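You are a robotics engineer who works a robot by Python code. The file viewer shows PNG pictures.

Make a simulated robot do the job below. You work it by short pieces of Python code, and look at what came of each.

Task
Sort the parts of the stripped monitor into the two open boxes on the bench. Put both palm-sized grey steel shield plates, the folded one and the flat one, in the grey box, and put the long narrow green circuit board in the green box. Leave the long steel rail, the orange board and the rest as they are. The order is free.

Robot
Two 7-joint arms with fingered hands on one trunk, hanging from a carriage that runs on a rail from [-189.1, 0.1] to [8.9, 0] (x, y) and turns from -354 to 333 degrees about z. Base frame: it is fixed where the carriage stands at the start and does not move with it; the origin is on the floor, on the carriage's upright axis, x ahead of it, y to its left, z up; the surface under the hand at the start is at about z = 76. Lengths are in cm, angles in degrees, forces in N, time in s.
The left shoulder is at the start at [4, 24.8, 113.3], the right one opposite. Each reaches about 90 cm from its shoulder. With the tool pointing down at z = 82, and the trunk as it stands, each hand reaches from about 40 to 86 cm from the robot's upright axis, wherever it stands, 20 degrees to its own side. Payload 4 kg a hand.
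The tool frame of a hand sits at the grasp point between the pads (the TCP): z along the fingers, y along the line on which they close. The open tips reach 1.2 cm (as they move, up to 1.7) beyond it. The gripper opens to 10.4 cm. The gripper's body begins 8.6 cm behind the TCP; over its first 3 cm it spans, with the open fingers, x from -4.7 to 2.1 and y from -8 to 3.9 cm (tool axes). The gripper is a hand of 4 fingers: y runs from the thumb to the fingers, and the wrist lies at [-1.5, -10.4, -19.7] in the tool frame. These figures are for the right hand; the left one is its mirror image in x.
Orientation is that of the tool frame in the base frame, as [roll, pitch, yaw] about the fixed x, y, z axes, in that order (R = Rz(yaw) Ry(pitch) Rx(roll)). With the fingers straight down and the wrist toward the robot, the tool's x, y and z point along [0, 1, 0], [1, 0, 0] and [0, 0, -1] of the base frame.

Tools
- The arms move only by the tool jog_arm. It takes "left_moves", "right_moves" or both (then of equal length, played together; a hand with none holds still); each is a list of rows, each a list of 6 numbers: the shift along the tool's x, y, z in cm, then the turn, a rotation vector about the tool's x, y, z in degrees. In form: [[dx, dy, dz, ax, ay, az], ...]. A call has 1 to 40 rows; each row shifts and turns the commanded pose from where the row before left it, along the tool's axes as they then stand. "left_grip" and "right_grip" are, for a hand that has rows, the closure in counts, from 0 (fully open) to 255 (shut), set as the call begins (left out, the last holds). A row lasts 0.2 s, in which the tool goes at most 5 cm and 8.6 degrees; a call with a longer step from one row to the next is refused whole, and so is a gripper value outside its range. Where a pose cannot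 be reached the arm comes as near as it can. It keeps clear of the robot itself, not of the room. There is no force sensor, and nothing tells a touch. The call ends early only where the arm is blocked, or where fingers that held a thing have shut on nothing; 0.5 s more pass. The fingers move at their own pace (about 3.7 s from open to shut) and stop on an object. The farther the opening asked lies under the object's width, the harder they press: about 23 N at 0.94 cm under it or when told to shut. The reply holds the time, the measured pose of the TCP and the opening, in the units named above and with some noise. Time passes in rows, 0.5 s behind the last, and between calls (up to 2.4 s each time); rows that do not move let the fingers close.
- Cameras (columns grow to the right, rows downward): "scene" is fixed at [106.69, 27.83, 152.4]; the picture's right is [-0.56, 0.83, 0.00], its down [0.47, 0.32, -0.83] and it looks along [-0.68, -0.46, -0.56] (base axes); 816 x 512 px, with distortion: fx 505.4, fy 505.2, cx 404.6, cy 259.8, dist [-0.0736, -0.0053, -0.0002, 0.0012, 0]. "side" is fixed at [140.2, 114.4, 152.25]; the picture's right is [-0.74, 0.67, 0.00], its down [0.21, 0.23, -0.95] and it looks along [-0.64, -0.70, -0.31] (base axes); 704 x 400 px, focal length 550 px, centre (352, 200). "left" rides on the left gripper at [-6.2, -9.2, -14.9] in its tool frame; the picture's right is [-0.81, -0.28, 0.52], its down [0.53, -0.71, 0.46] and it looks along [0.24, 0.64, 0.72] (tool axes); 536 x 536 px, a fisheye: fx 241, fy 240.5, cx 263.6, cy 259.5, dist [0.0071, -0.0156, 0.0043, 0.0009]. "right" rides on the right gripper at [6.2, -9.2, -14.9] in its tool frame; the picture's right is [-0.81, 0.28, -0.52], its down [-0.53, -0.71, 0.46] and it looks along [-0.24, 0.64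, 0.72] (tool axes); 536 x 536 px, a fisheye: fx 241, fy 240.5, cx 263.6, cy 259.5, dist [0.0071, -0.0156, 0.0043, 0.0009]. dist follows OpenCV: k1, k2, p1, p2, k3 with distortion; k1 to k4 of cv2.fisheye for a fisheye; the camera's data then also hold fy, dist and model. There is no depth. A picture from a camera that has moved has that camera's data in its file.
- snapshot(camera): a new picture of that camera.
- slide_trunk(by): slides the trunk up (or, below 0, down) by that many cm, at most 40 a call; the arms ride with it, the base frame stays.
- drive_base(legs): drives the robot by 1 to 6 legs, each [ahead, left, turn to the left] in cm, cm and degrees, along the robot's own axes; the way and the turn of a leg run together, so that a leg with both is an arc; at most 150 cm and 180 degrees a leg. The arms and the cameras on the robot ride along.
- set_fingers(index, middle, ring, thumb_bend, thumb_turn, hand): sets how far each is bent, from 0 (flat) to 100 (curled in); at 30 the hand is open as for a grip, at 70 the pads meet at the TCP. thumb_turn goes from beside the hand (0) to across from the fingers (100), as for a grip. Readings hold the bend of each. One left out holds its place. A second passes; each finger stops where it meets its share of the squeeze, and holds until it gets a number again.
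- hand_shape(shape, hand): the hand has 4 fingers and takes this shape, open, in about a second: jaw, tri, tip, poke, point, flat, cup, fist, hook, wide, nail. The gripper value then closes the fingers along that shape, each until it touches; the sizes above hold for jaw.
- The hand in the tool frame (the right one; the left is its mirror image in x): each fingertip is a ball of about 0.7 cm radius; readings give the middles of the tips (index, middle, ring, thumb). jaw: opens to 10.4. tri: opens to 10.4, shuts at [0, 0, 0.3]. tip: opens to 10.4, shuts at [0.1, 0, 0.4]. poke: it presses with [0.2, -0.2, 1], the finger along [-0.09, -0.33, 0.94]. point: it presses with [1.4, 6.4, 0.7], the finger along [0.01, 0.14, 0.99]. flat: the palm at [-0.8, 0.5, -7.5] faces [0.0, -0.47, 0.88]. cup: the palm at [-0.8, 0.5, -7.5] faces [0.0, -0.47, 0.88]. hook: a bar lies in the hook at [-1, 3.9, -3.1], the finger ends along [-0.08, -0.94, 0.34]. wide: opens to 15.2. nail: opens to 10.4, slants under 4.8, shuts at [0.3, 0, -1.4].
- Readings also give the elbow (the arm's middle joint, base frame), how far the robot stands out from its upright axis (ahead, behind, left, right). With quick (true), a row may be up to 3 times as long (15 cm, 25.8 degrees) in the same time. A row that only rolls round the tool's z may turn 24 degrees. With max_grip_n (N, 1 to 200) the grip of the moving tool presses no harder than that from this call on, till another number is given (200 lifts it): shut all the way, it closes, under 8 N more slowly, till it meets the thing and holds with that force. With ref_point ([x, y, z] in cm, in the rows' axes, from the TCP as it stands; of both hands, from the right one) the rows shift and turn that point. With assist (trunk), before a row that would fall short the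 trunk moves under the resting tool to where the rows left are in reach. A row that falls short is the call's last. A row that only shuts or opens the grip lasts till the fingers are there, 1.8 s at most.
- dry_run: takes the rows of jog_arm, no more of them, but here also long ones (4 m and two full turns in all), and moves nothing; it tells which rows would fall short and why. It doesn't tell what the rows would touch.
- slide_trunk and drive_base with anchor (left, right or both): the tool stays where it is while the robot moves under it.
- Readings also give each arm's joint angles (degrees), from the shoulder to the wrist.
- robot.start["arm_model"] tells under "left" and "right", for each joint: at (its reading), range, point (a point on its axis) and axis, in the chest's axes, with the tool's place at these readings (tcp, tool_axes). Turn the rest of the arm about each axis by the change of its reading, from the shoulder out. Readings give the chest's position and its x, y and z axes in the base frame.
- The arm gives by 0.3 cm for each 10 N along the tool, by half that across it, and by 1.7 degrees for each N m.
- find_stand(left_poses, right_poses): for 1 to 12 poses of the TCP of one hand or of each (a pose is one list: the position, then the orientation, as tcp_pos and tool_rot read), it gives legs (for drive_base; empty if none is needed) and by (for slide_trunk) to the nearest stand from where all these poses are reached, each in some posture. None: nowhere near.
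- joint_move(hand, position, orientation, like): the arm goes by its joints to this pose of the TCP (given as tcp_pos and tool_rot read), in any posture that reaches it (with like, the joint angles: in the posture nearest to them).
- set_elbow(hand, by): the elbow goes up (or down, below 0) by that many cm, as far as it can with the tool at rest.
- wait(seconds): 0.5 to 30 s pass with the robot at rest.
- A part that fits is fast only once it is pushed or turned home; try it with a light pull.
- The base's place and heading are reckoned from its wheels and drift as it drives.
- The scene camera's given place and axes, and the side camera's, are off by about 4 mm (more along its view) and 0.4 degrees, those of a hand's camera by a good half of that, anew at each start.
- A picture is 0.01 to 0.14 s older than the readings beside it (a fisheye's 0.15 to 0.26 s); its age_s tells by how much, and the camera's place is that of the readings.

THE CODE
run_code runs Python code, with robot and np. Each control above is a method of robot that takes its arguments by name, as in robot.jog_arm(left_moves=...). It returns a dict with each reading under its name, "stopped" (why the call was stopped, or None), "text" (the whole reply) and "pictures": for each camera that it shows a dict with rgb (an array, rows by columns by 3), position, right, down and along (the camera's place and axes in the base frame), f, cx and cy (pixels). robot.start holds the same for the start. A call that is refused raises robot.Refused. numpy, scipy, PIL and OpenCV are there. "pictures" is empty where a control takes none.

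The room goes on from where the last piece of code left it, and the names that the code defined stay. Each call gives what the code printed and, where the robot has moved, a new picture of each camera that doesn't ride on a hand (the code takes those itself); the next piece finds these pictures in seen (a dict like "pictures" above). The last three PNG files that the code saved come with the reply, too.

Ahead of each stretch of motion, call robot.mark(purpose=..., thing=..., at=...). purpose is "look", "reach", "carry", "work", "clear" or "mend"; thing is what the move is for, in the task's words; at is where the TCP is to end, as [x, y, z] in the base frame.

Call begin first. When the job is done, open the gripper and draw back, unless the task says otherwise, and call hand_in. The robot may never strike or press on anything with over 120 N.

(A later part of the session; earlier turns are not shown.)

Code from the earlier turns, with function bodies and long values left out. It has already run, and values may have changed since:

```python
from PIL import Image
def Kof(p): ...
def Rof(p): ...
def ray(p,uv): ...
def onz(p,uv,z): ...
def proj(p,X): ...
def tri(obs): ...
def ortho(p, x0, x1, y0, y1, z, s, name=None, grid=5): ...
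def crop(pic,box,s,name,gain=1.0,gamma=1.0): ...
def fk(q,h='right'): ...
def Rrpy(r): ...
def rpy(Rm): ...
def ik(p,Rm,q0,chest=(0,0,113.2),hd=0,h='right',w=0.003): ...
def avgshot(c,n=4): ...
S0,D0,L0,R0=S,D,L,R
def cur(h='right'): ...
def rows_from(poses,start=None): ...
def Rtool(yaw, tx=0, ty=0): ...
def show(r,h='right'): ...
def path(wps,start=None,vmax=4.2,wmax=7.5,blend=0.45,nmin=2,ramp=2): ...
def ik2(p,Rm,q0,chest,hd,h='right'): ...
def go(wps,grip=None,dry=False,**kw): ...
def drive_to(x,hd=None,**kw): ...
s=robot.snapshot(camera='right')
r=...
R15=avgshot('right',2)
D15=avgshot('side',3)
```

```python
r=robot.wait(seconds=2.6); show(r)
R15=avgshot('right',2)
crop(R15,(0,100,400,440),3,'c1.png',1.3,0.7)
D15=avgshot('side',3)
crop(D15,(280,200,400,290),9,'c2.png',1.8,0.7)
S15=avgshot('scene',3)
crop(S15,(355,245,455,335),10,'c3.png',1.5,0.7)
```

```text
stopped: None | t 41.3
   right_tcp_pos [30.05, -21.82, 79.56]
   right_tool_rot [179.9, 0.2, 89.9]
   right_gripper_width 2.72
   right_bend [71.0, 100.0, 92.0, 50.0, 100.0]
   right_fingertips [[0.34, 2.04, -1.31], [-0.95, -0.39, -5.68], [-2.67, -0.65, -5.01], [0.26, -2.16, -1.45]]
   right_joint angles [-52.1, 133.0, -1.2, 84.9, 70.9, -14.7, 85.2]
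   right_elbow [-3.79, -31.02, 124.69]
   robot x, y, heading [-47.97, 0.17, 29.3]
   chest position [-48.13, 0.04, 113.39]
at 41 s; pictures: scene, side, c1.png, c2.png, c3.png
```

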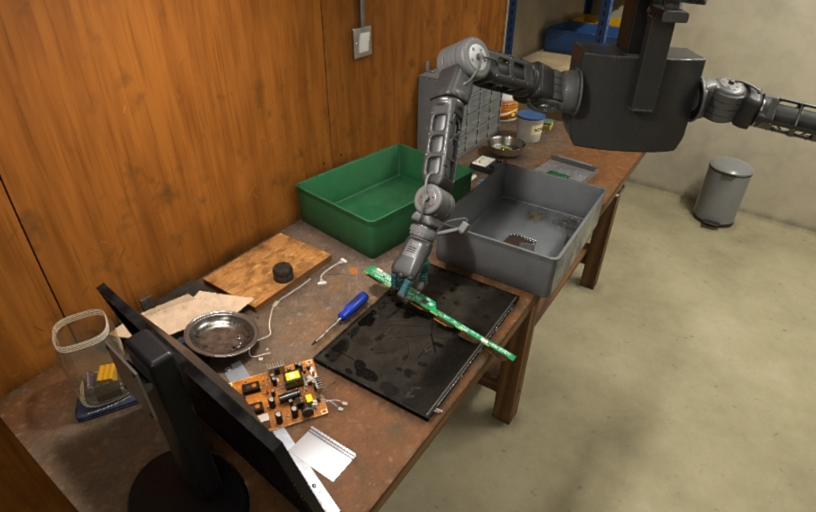

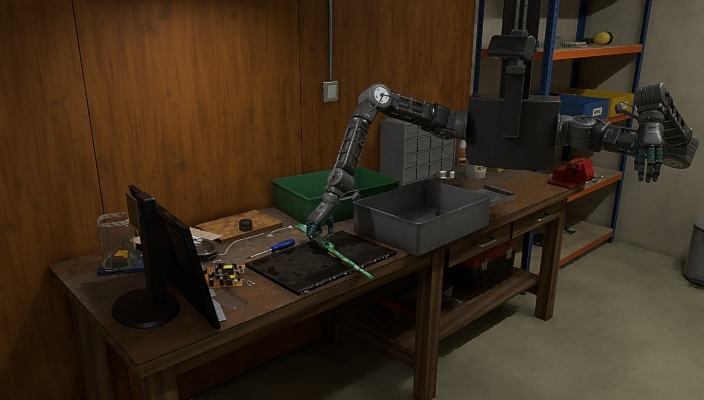

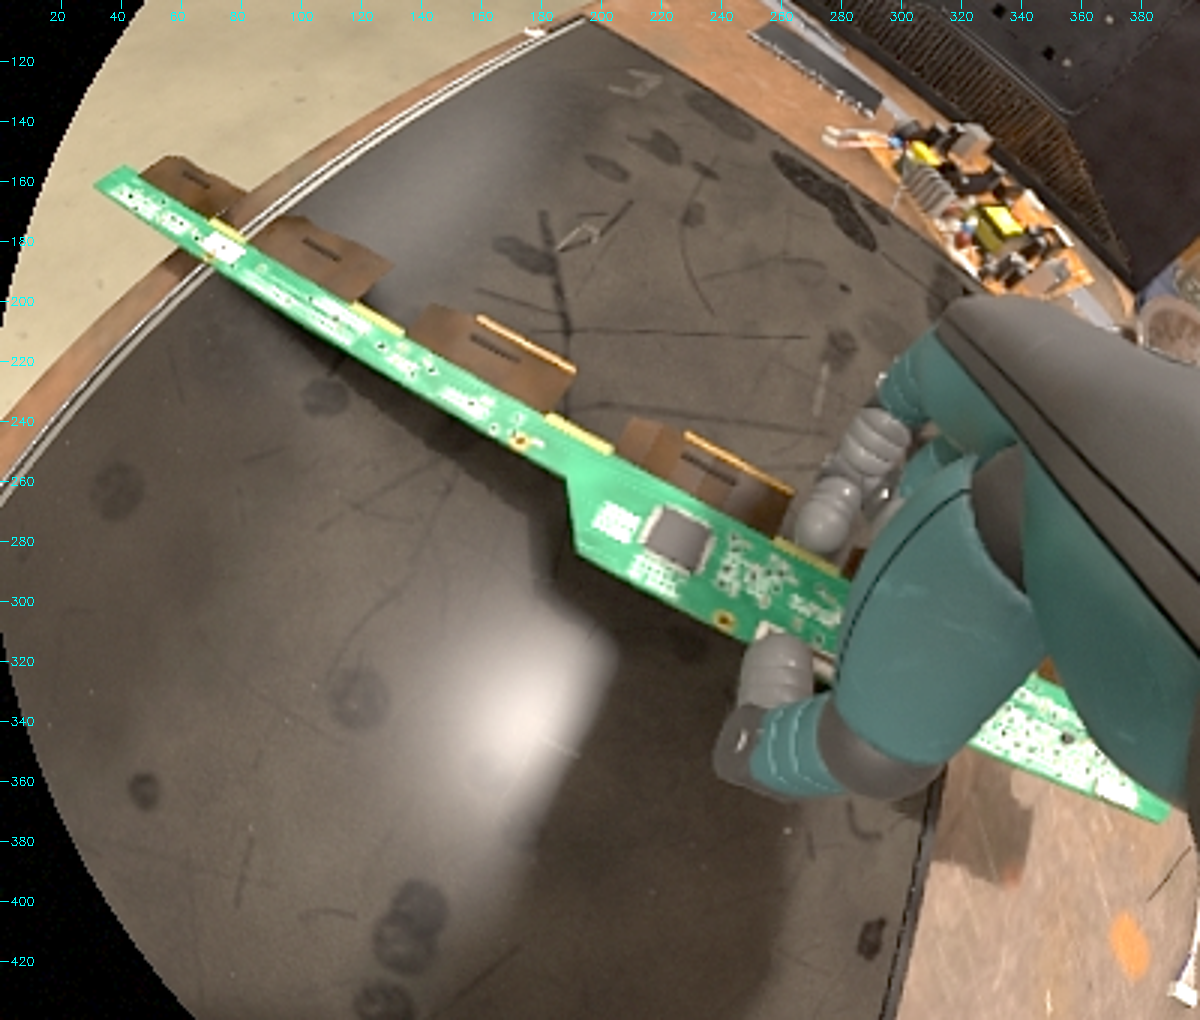

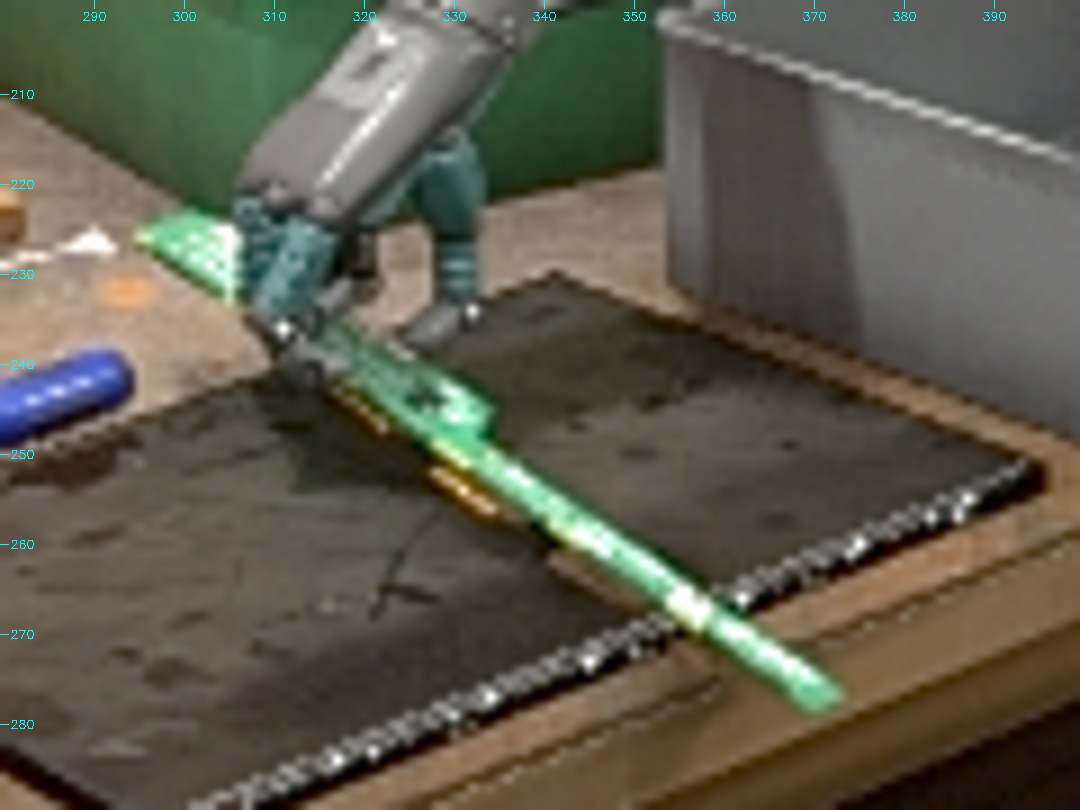

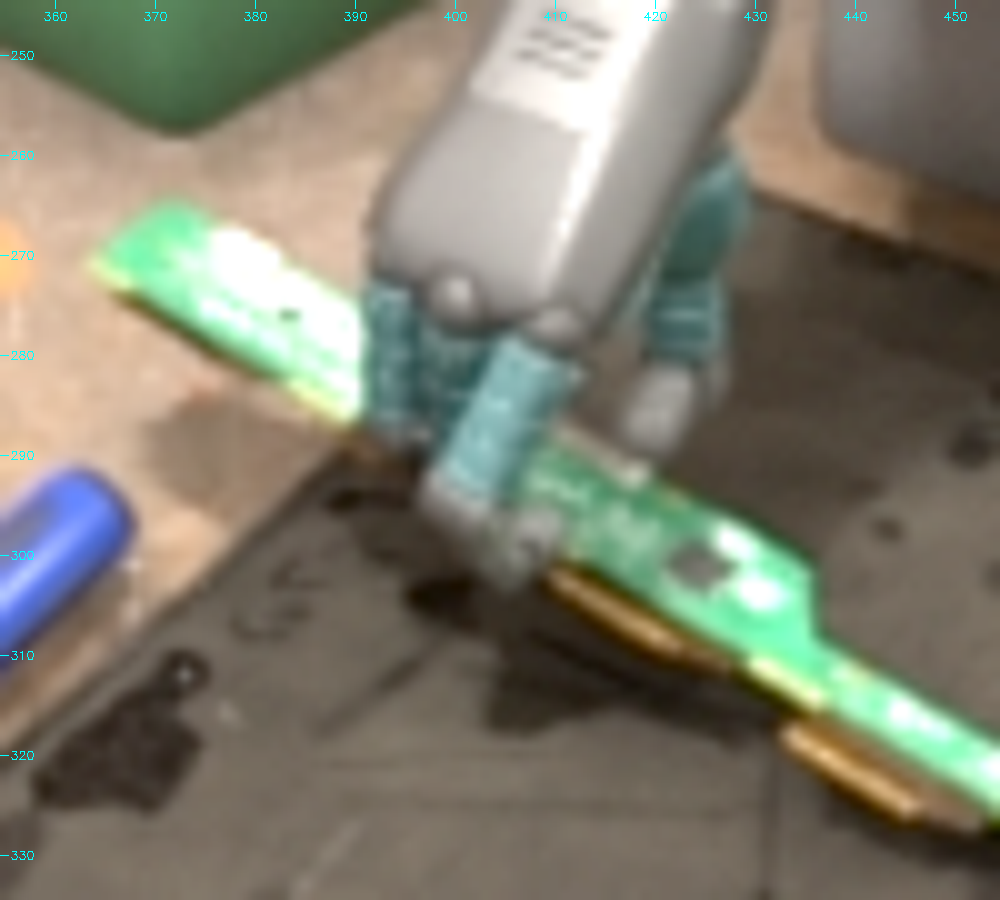

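```python
robot.mark(purpose='mend',thing='long narrow green circuit board',at=[30.05,-21.8,79.6])
r=robot.set_fingers(ring=76,hand='right'); show(r)
D15=avgshot('side',3)
crop(D15,(280,200,400,290),9,'c2.png',1.8,0.7)
S15=avgshot('scene',3)
crop(S15,(355,245,455,335),10,'c3.png',1.5,0.7)
```

```text
stopped: None | t 42.2
   right_tcp_pos [30.05, -21.82, 79.56]
   right_tool_rot [179.9, 0.2, 89.9]
   right_gripper_width 2.72
   right_bend [71.0, 100.0, 89.0, 50.0, 100.0]
   right_fingertips [[0.34, 2.04, -1.31], [-0.95, -0.39, -5.68], [-2.6, -0.71, -4.51], [0.26, -2.16, -1.45]]
   right_joint angles [-52.1, 133.0, -1.2, 84.9, 70.9, -14.7, 85.2]
   right_elbow [-3.79, -31.02, 124.69]
   robot x, y, heading [-47.97, 0.17, 29.3]
   chest position [-48.13, 0.04, 113.39]
at 42 s; pictures: scene, side, c2.png, c3.png
```

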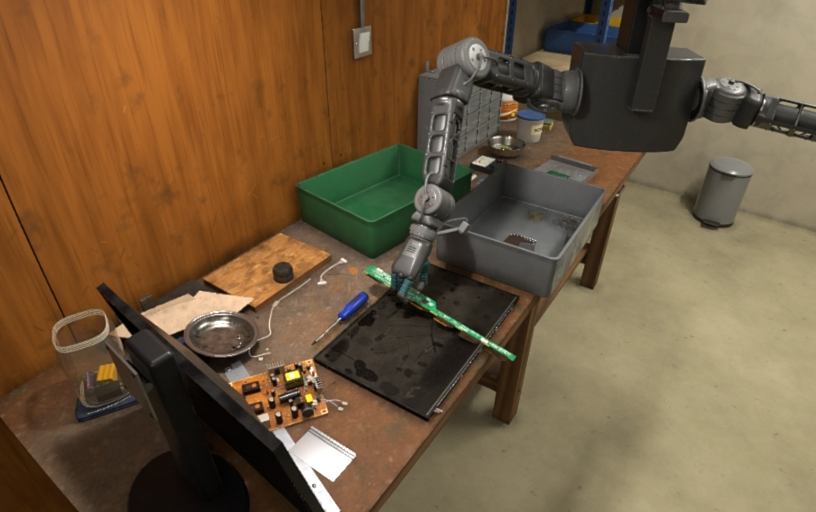

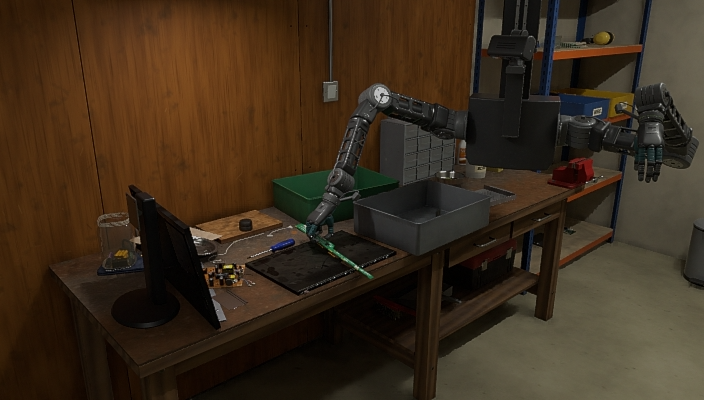

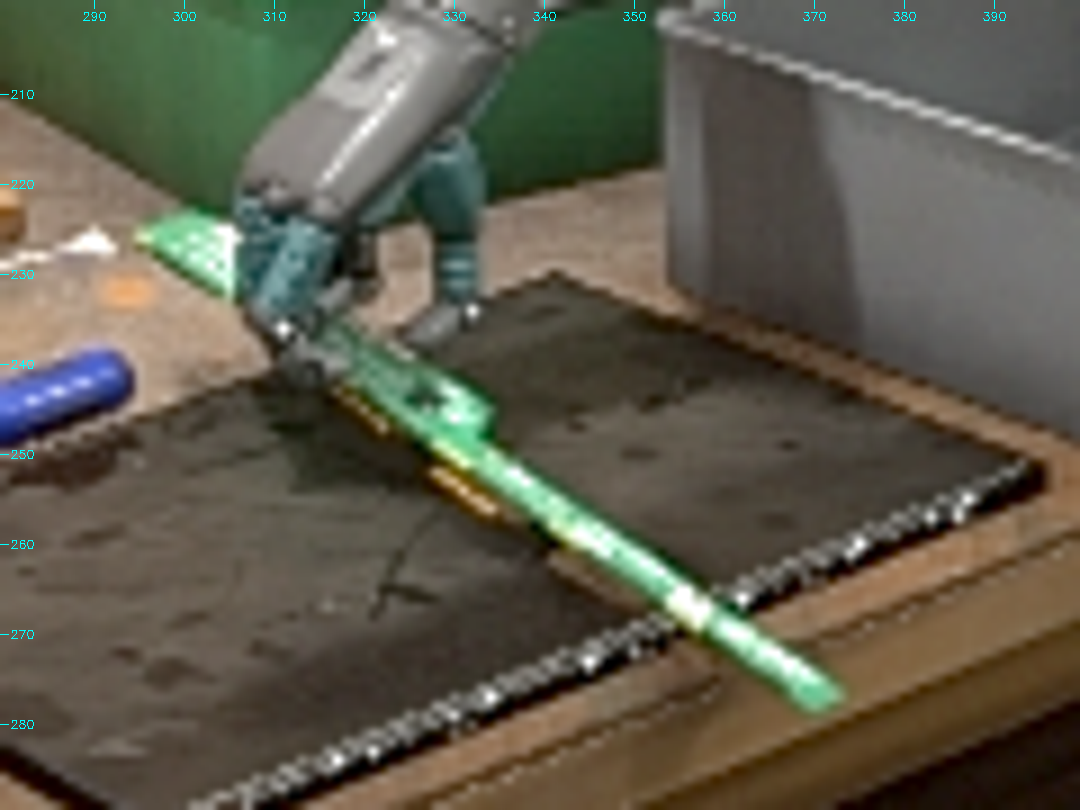

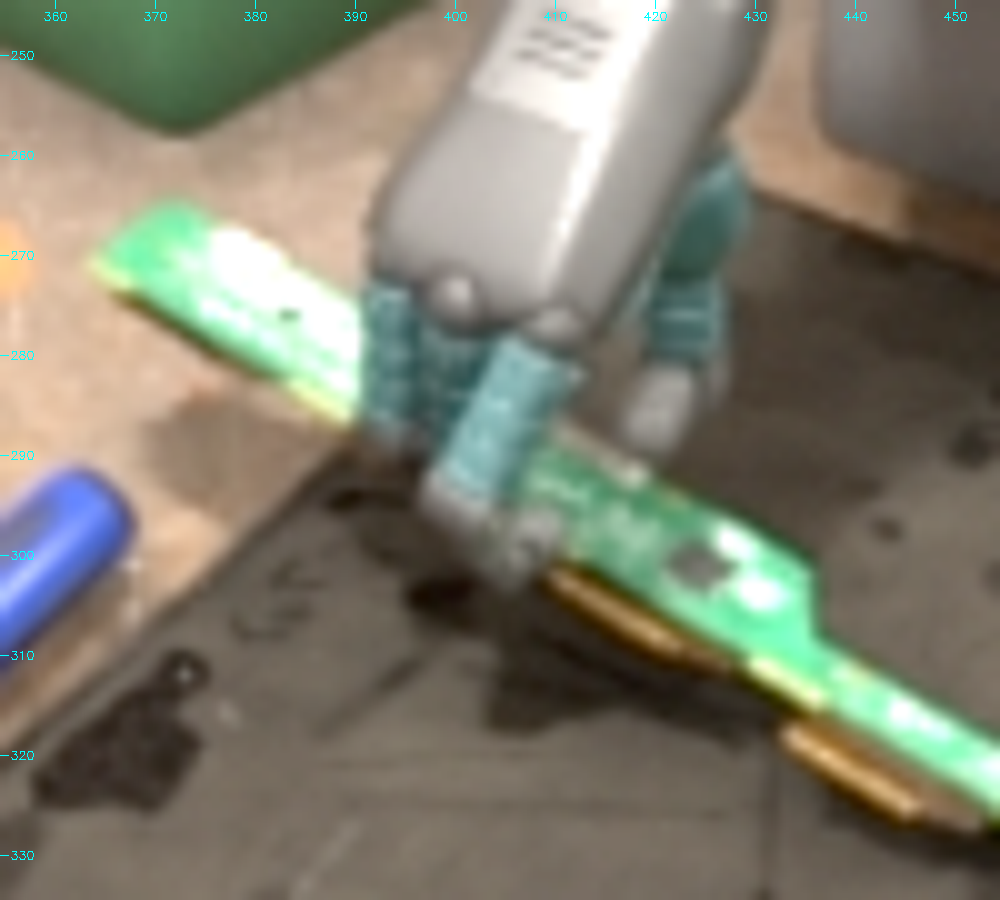

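```python
r=robot.set_fingers(ring=65,hand='right'); show(r)
R15=avgshot('right',2)
crop(R15,(0,100,400,440),3,'c1.png',1.3,0.7)
D15=avgshot('side',3)
crop(D15,(280,200,400,290),9,'c2.png',1.8,0.7)
S15=avgshot('scene',3)
crop(S15,(355,245,455,335),10,'c3.png',1.5,0.7)
```

```text
stopped: None | t 43.2
   right_tcp_pos [30.05, -21.82, 79.56]
   right_tool_rot [179.9, 0.2, 89.9]
   right_gripper_width 2.72
   right_bend [71.0, 100.0, 83.0, 50.0, 100.0]
   right_fingertips [[0.34, 2.04, -1.31], [-0.95, -0.39, -5.68], [-2.59, -0.34, -3.42], [0.26, -2.16, -1.45]]
   right_joint angles [-52.1, 133.0, -1.2, 84.9, 70.9, -14.7, 85.2]
   right_elbow [-3.79, -31.02, 124.69]
   robot x, y, heading [-47.97, 0.17, 29.3]
   chest position [-48.13, 0.04, 113.39]
at 43 s; pictures: scene, side, c1.png, c2.png, c3.png
```

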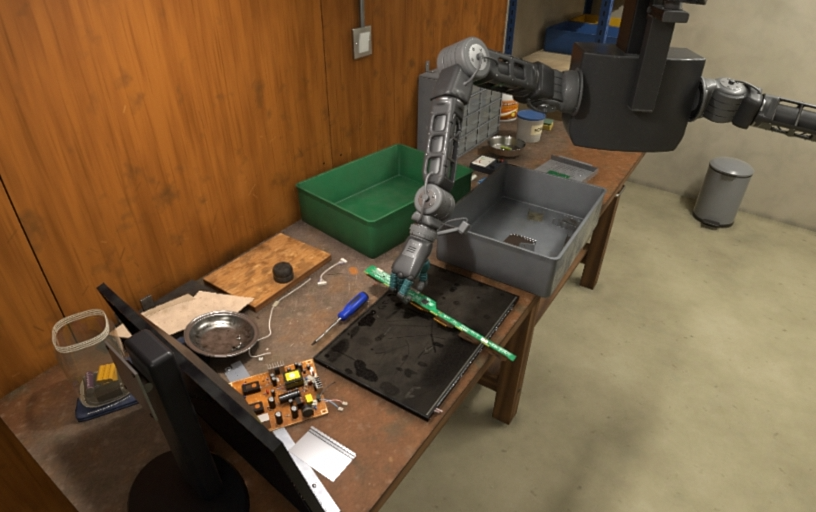

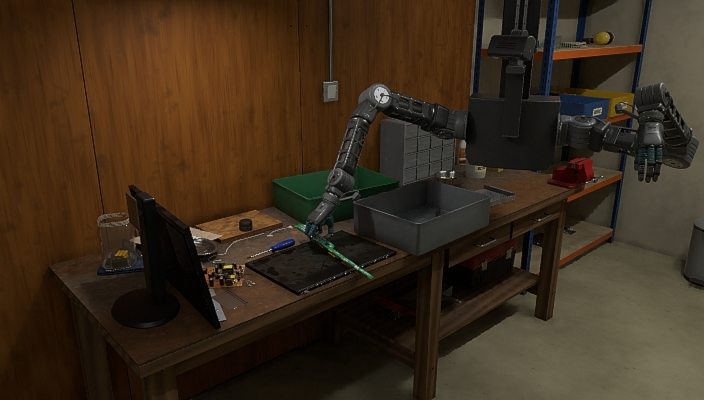

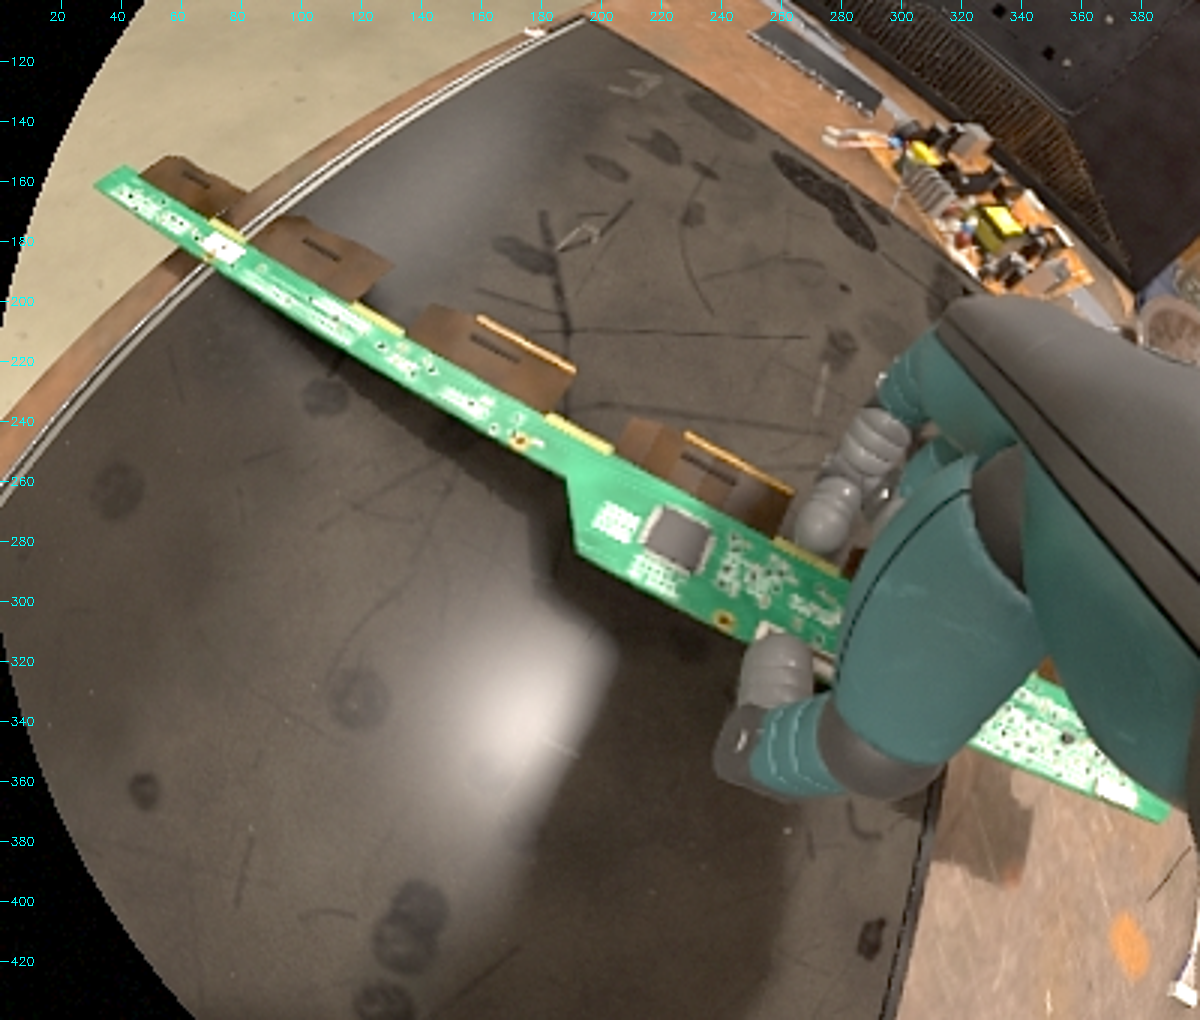

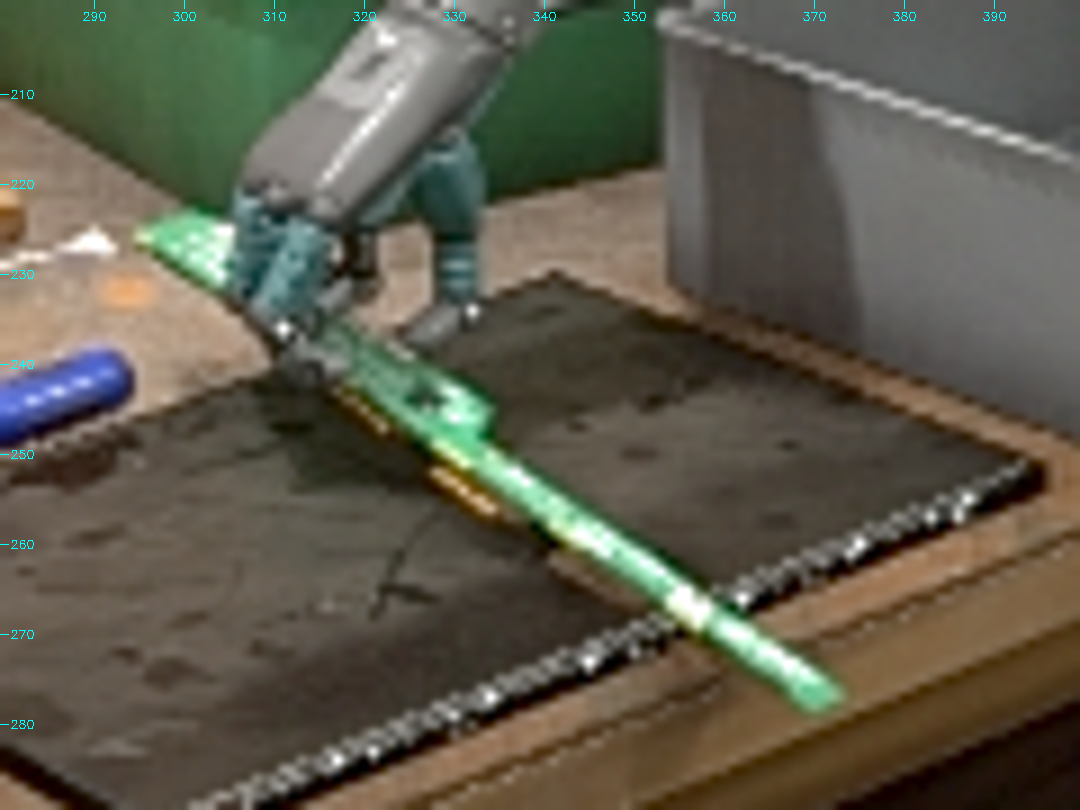

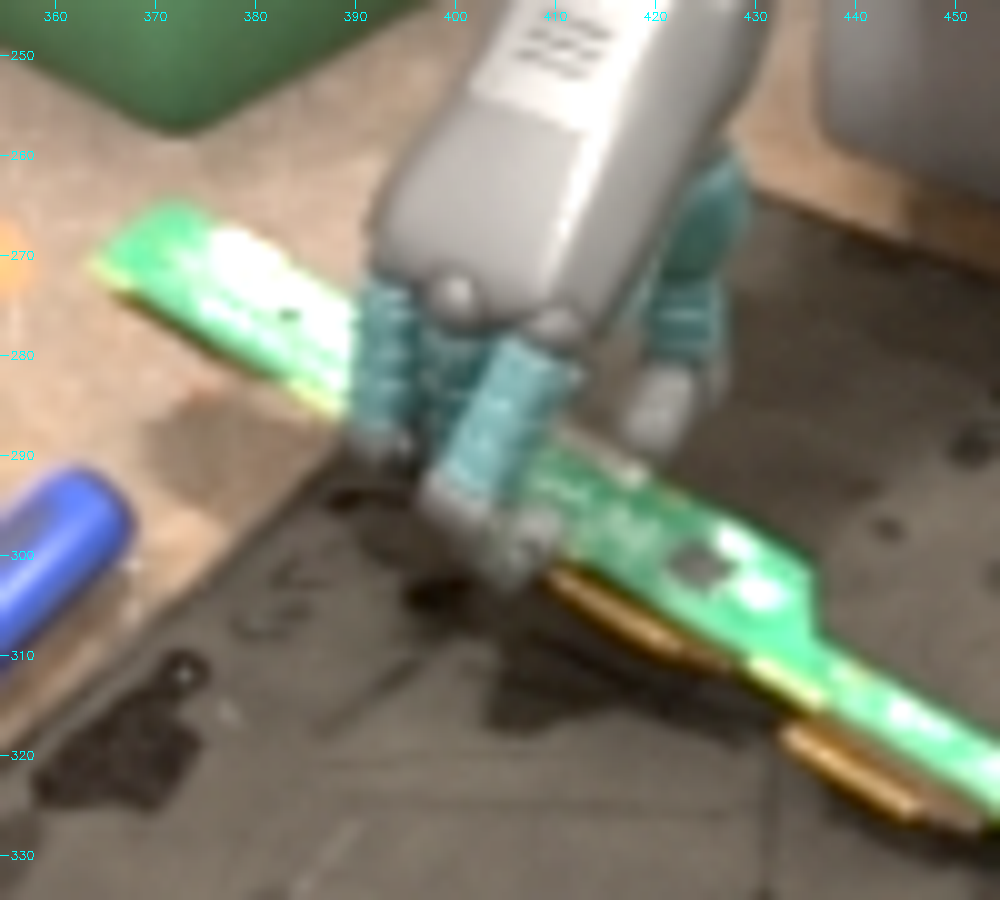

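```python
r=robot.set_fingers(ring=53,hand='right'); show(r)
R15=avgshot('right',2)
crop(R15,(0,100,400,440),3,'c1.png',1.3,0.7)
D15=avgshot('side',3)
crop(D15,(280,200,400,290),9,'c2.png',1.8,0.7)
S15=avgshot('scene',3)
crop(S15,(355,245,455,335),10,'c3.png',1.5,0.7)
```

```text
stopped: None | t 44.5
   right_tcp_pos [30.12, -21.71, 79.58]
   right_tool_rot [179.9, 0.2, 89.9]
   right_gripper_width 2.67
   right_bend [71.0, 100.0, 75.0, 50.0, 100.0]
   right_fingertips [[0.34, 2.04, -1.31], [-0.95, -0.39, -5.68], [-2.67, 0.78, -1.96], [0.26, -2.16, -1.45]]
   right_joint angles [-52.1, 133.1, -1.2, 84.9, 70.9, -14.7, 85.2]
   right_elbow [-3.79, -31.02, 124.69]
   robot x, y, heading [-47.97, 0.17, 29.3]
   chest position [-48.13, 0.04, 113.39]
at 44 s; pictures: scene, side, c1.png, c2.png, c3.png
```

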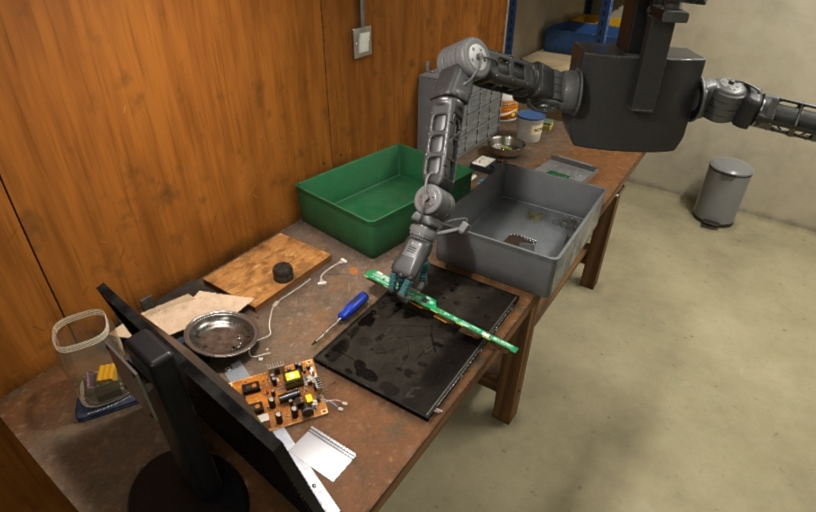

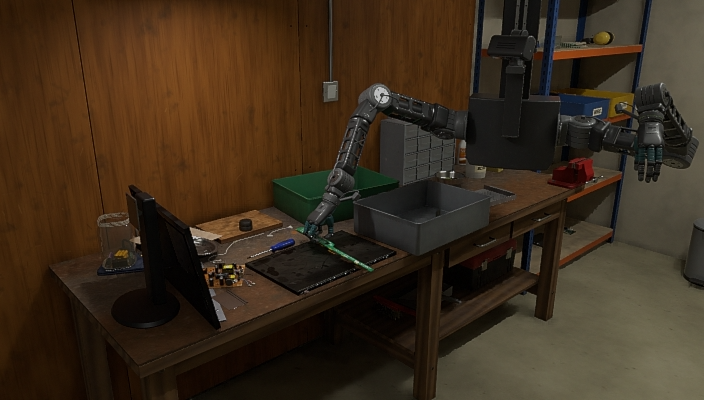

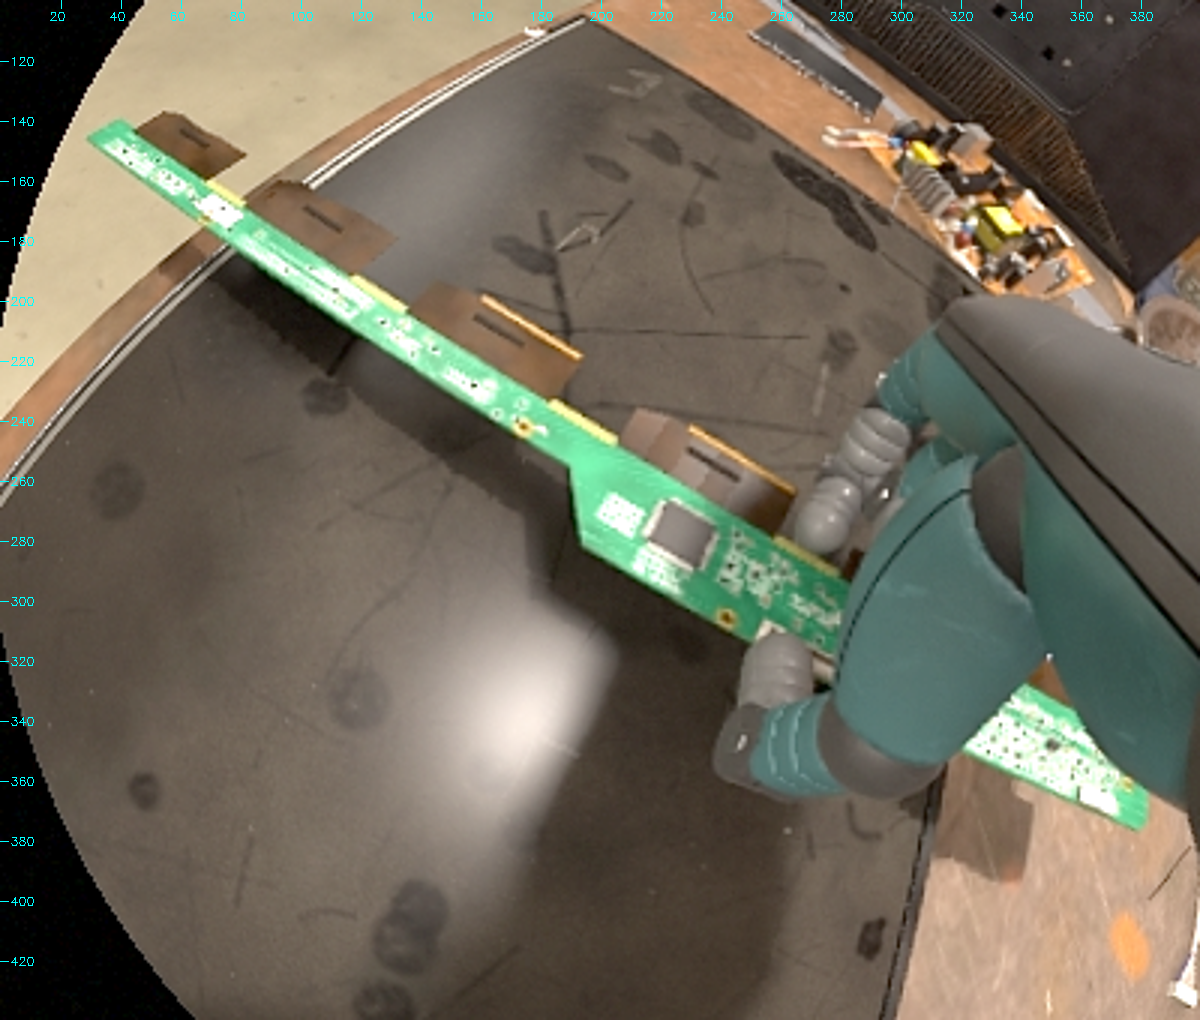

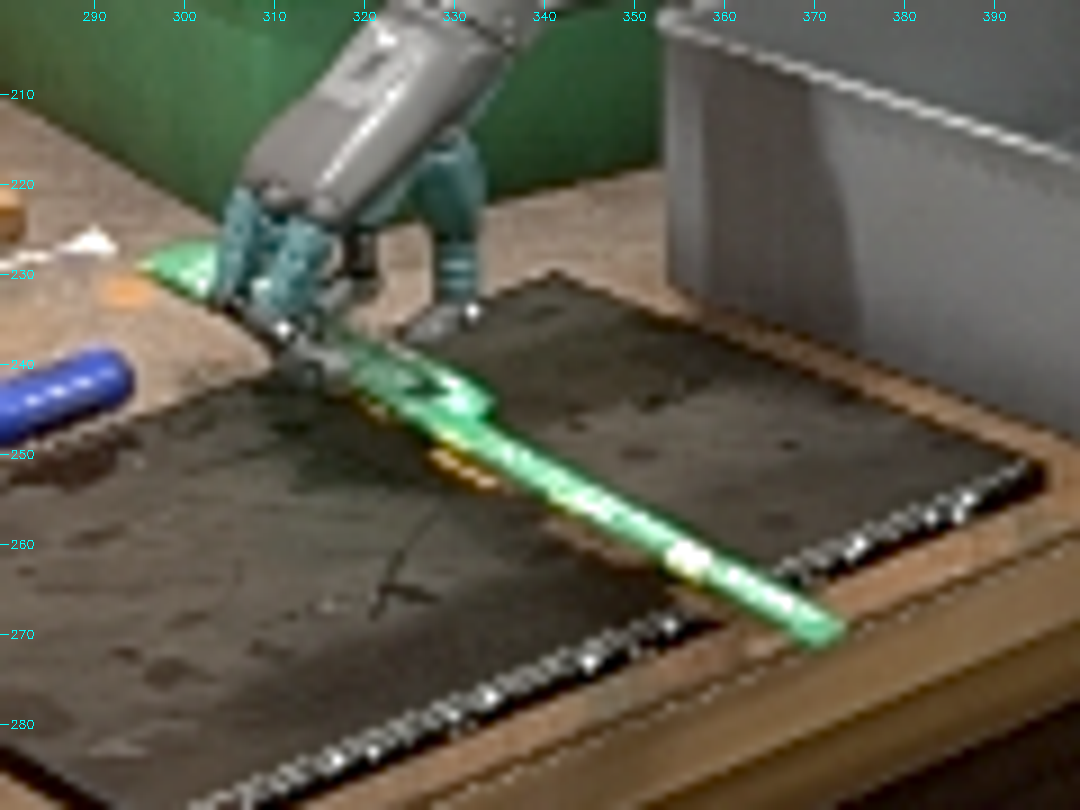

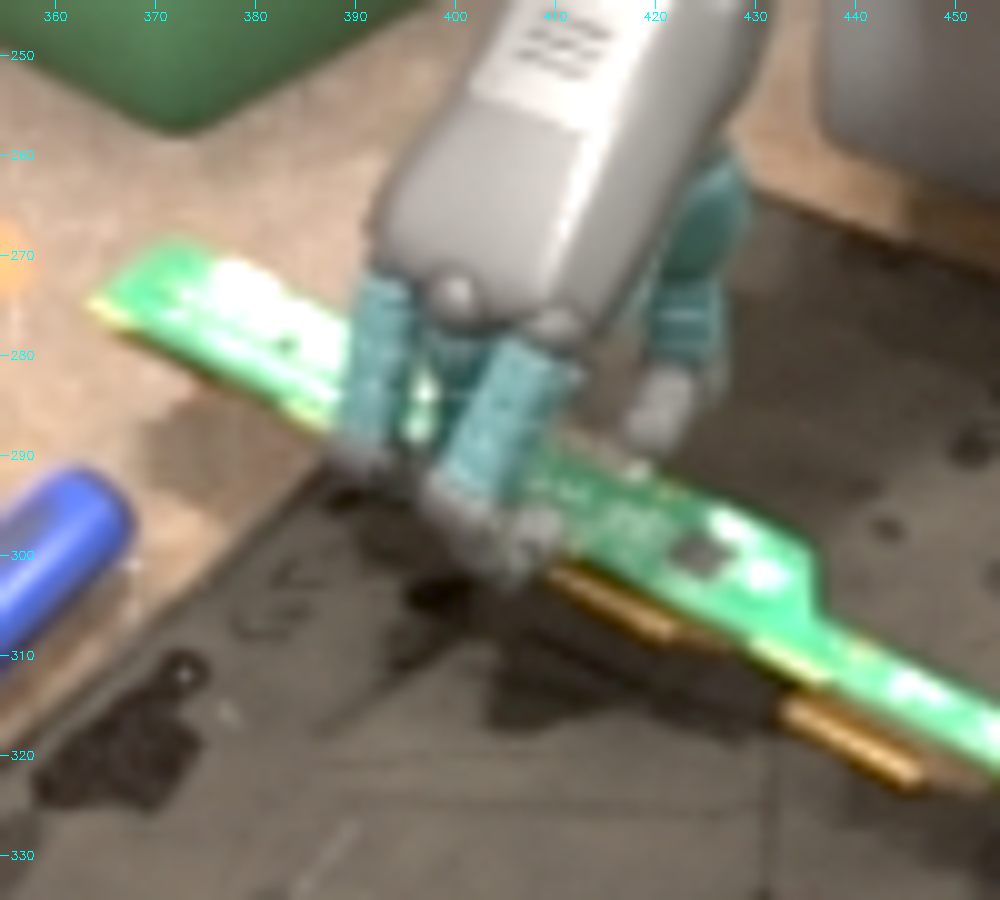

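```python
a=[ortho(S15,-34,26,-80,-28,88,10,None,5),ortho(D15,-34,26,-80,-28,88,10,None,5)]
b=[ortho(R0,-34,26,-80,-28,88,10,None,5),ortho(R0,-34,26,-80,-28,76.5,10,None,5)]
Image.fromarray(np.vstack([np.hstack(a),np.hstack(b)])).save('o1.png')
p,Rm=cur()
for k,v in {'thin':[(S15,(516.5,349.5)),(D15,(371.5,269.8)),(R15,(35,142))],'wide':[(S15,(371,268.5)),(D15,(301,226.3)),(R15,(380,376))],'chip':[(S15,(424,299.5)),(D15,(327,243)),(R15,(227,277))]}.items():
    X,e=tri(v); print(k,X,Rm.T@(X-p),e)
crop(S15,(280,130,490,270),5,'c1.png',1.2,0.8)
```

```text
thin [31.6   4.4  78.67] [26.11  1.43  0.83] [array([-1.3,  0.7]), array([ 1.1, -0.3]), array([ 0.7, -0.7])]
wide [ 28.47 -35.5   81.17] [-13.8   -1.62  -1.54] [array([-1. ,  1.7]), array([ 0.8, -1. ]), array([0. , 0.3])]
chip [ 30.32 -18.73  80.28] [ 2.98  0.2  -0.72] [array([0.1, 1.9]), array([ 0.7, -0.8]), array([2.9, 0.9])]
at 44 s; pictures: o1.png, c1.png
```

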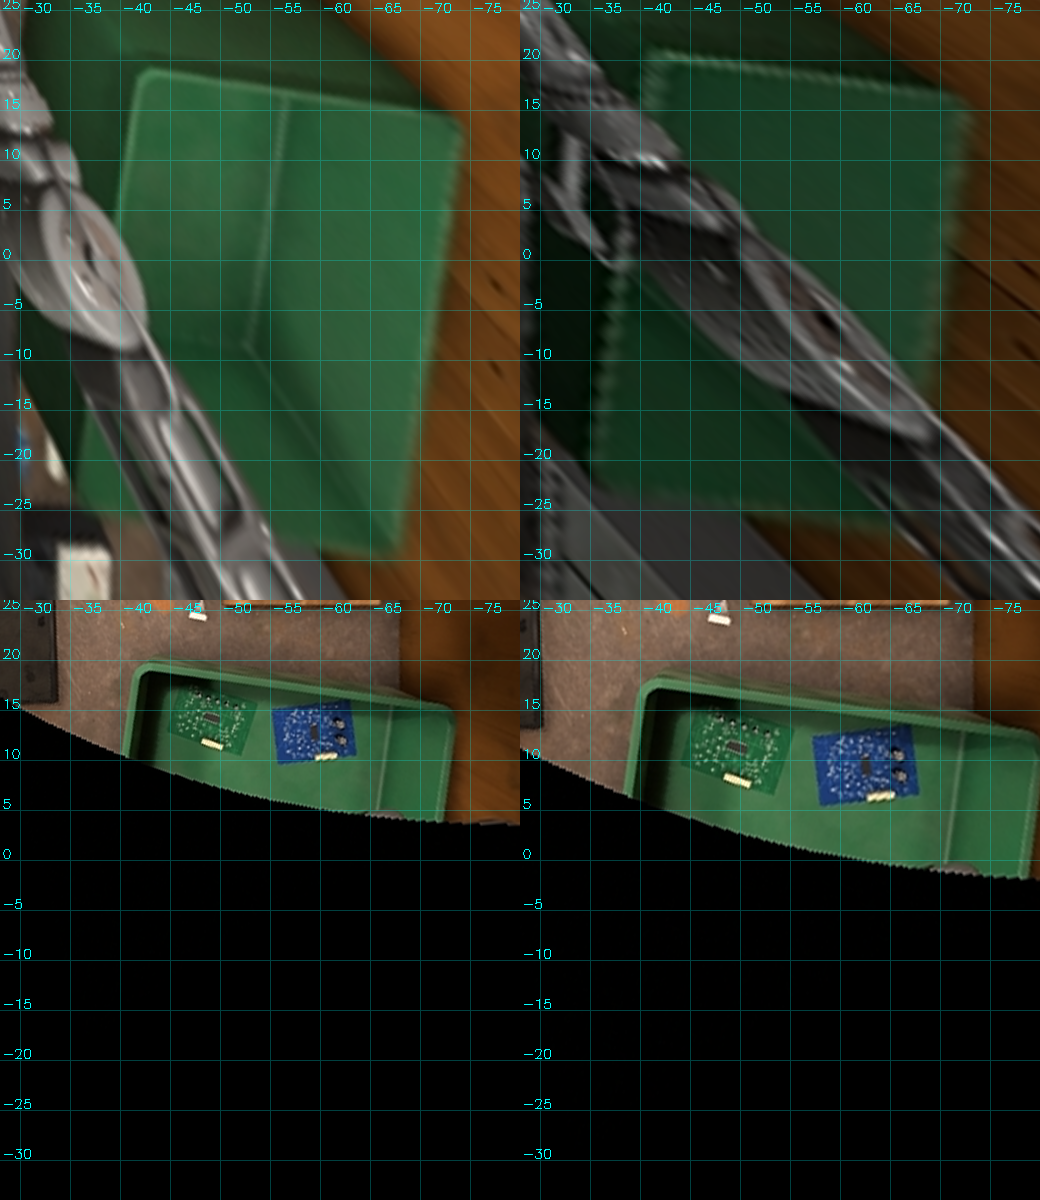

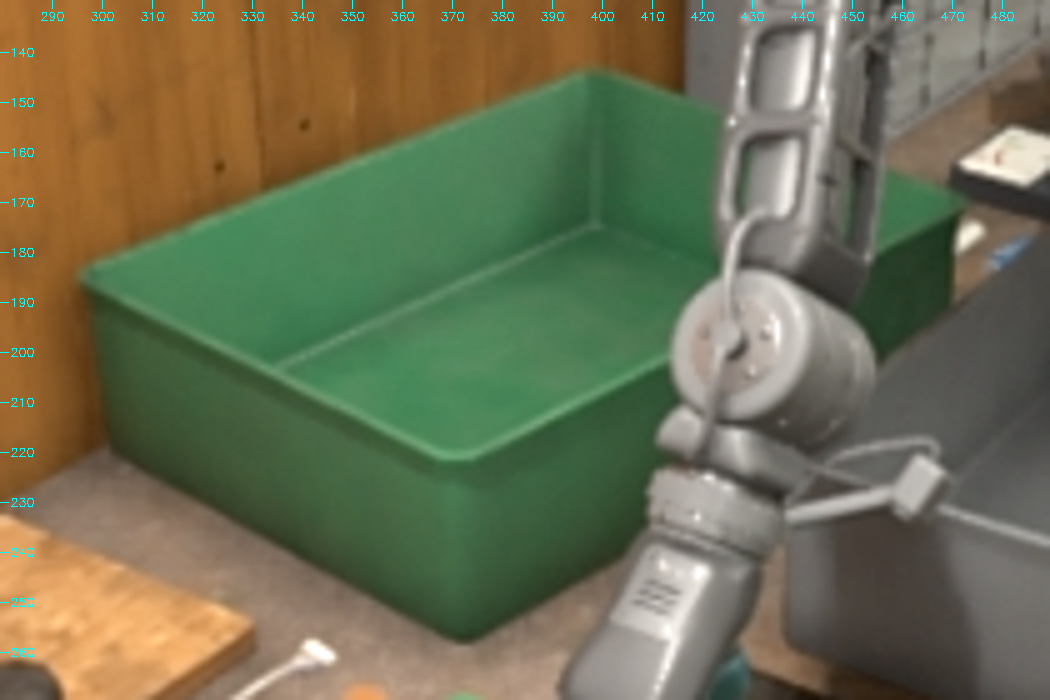

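```python
T=np.array([-10.5,-55.4,76.5]); Rt_=Rtool(17,0,4)
robot.mark(purpose='carry',thing='long narrow green circuit board',at=T.tolist())
w=[((29,-23,90),Rtool(88,0,3)),((14,-38,95),Rtool(56,0,4)),((-8,-53.5,94),Rtool(20,0,4)),(T+[0,0,14.5],Rt_)]
go(w+[(T,Rt_)],dry=True,vmax=3.2,wmax=5.5)
r=go(w,vmax=3.2,wmax=5.5,ramp=3)
R16=avgshot('right',3); S16=avgshot('scene',3); D16=avgshot('side',3)
crop(R16,(0,0,536,536),2,'c1.png',1.2,0.8)
crop(S16,(280,100,490,270),5,'c2.png',1.2,0.8)
a=[ortho(R16,-34,26,-80,-28,88,10,None,5),ortho(R16,-34,26,-80,-28,91.7,10,None,5)]
Image.fromarray(np.hstack(a)).save('o1.png')
```

```text
26 every row is in reach
right fingertips at the last pose, as now bent (base frame): [[-9.8, -57.2, 77.8], [-11.9, -55.4, 82.1], [-13.0, -57.0, 78.3], [-11.1, -53.2, 78.0]]
23 rows
stopped: None | t 50.4
   right_tcp_pos [-10.59, -55.41, 90.93]
   right_tool_rot [-179.9, -4.1, 16.8]
   right_gripper_width 2.65
   right_bend [71.0, 100.0, 71.0, 50.0, 100.0]
   right_fingertips [[0.34, 2.04, -1.31], [-0.95, -0.39, -5.68], [-2.61, 1.6, -1.48], [0.26, -2.16, -1.45]]
   right_joint angles [-44.9, 15.3, 85.2, 136.0, 29.0, -103.2, 54.0]
   right_elbow [-45.26, -40.37, 91.38]
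   robot x, y, heading [-47.97, 0.17, 29.3]
   chest position [-48.13, -0.09, 113.12]
at 50 s; pictures: scene, side, c1.png, c2.png, o1.png
```

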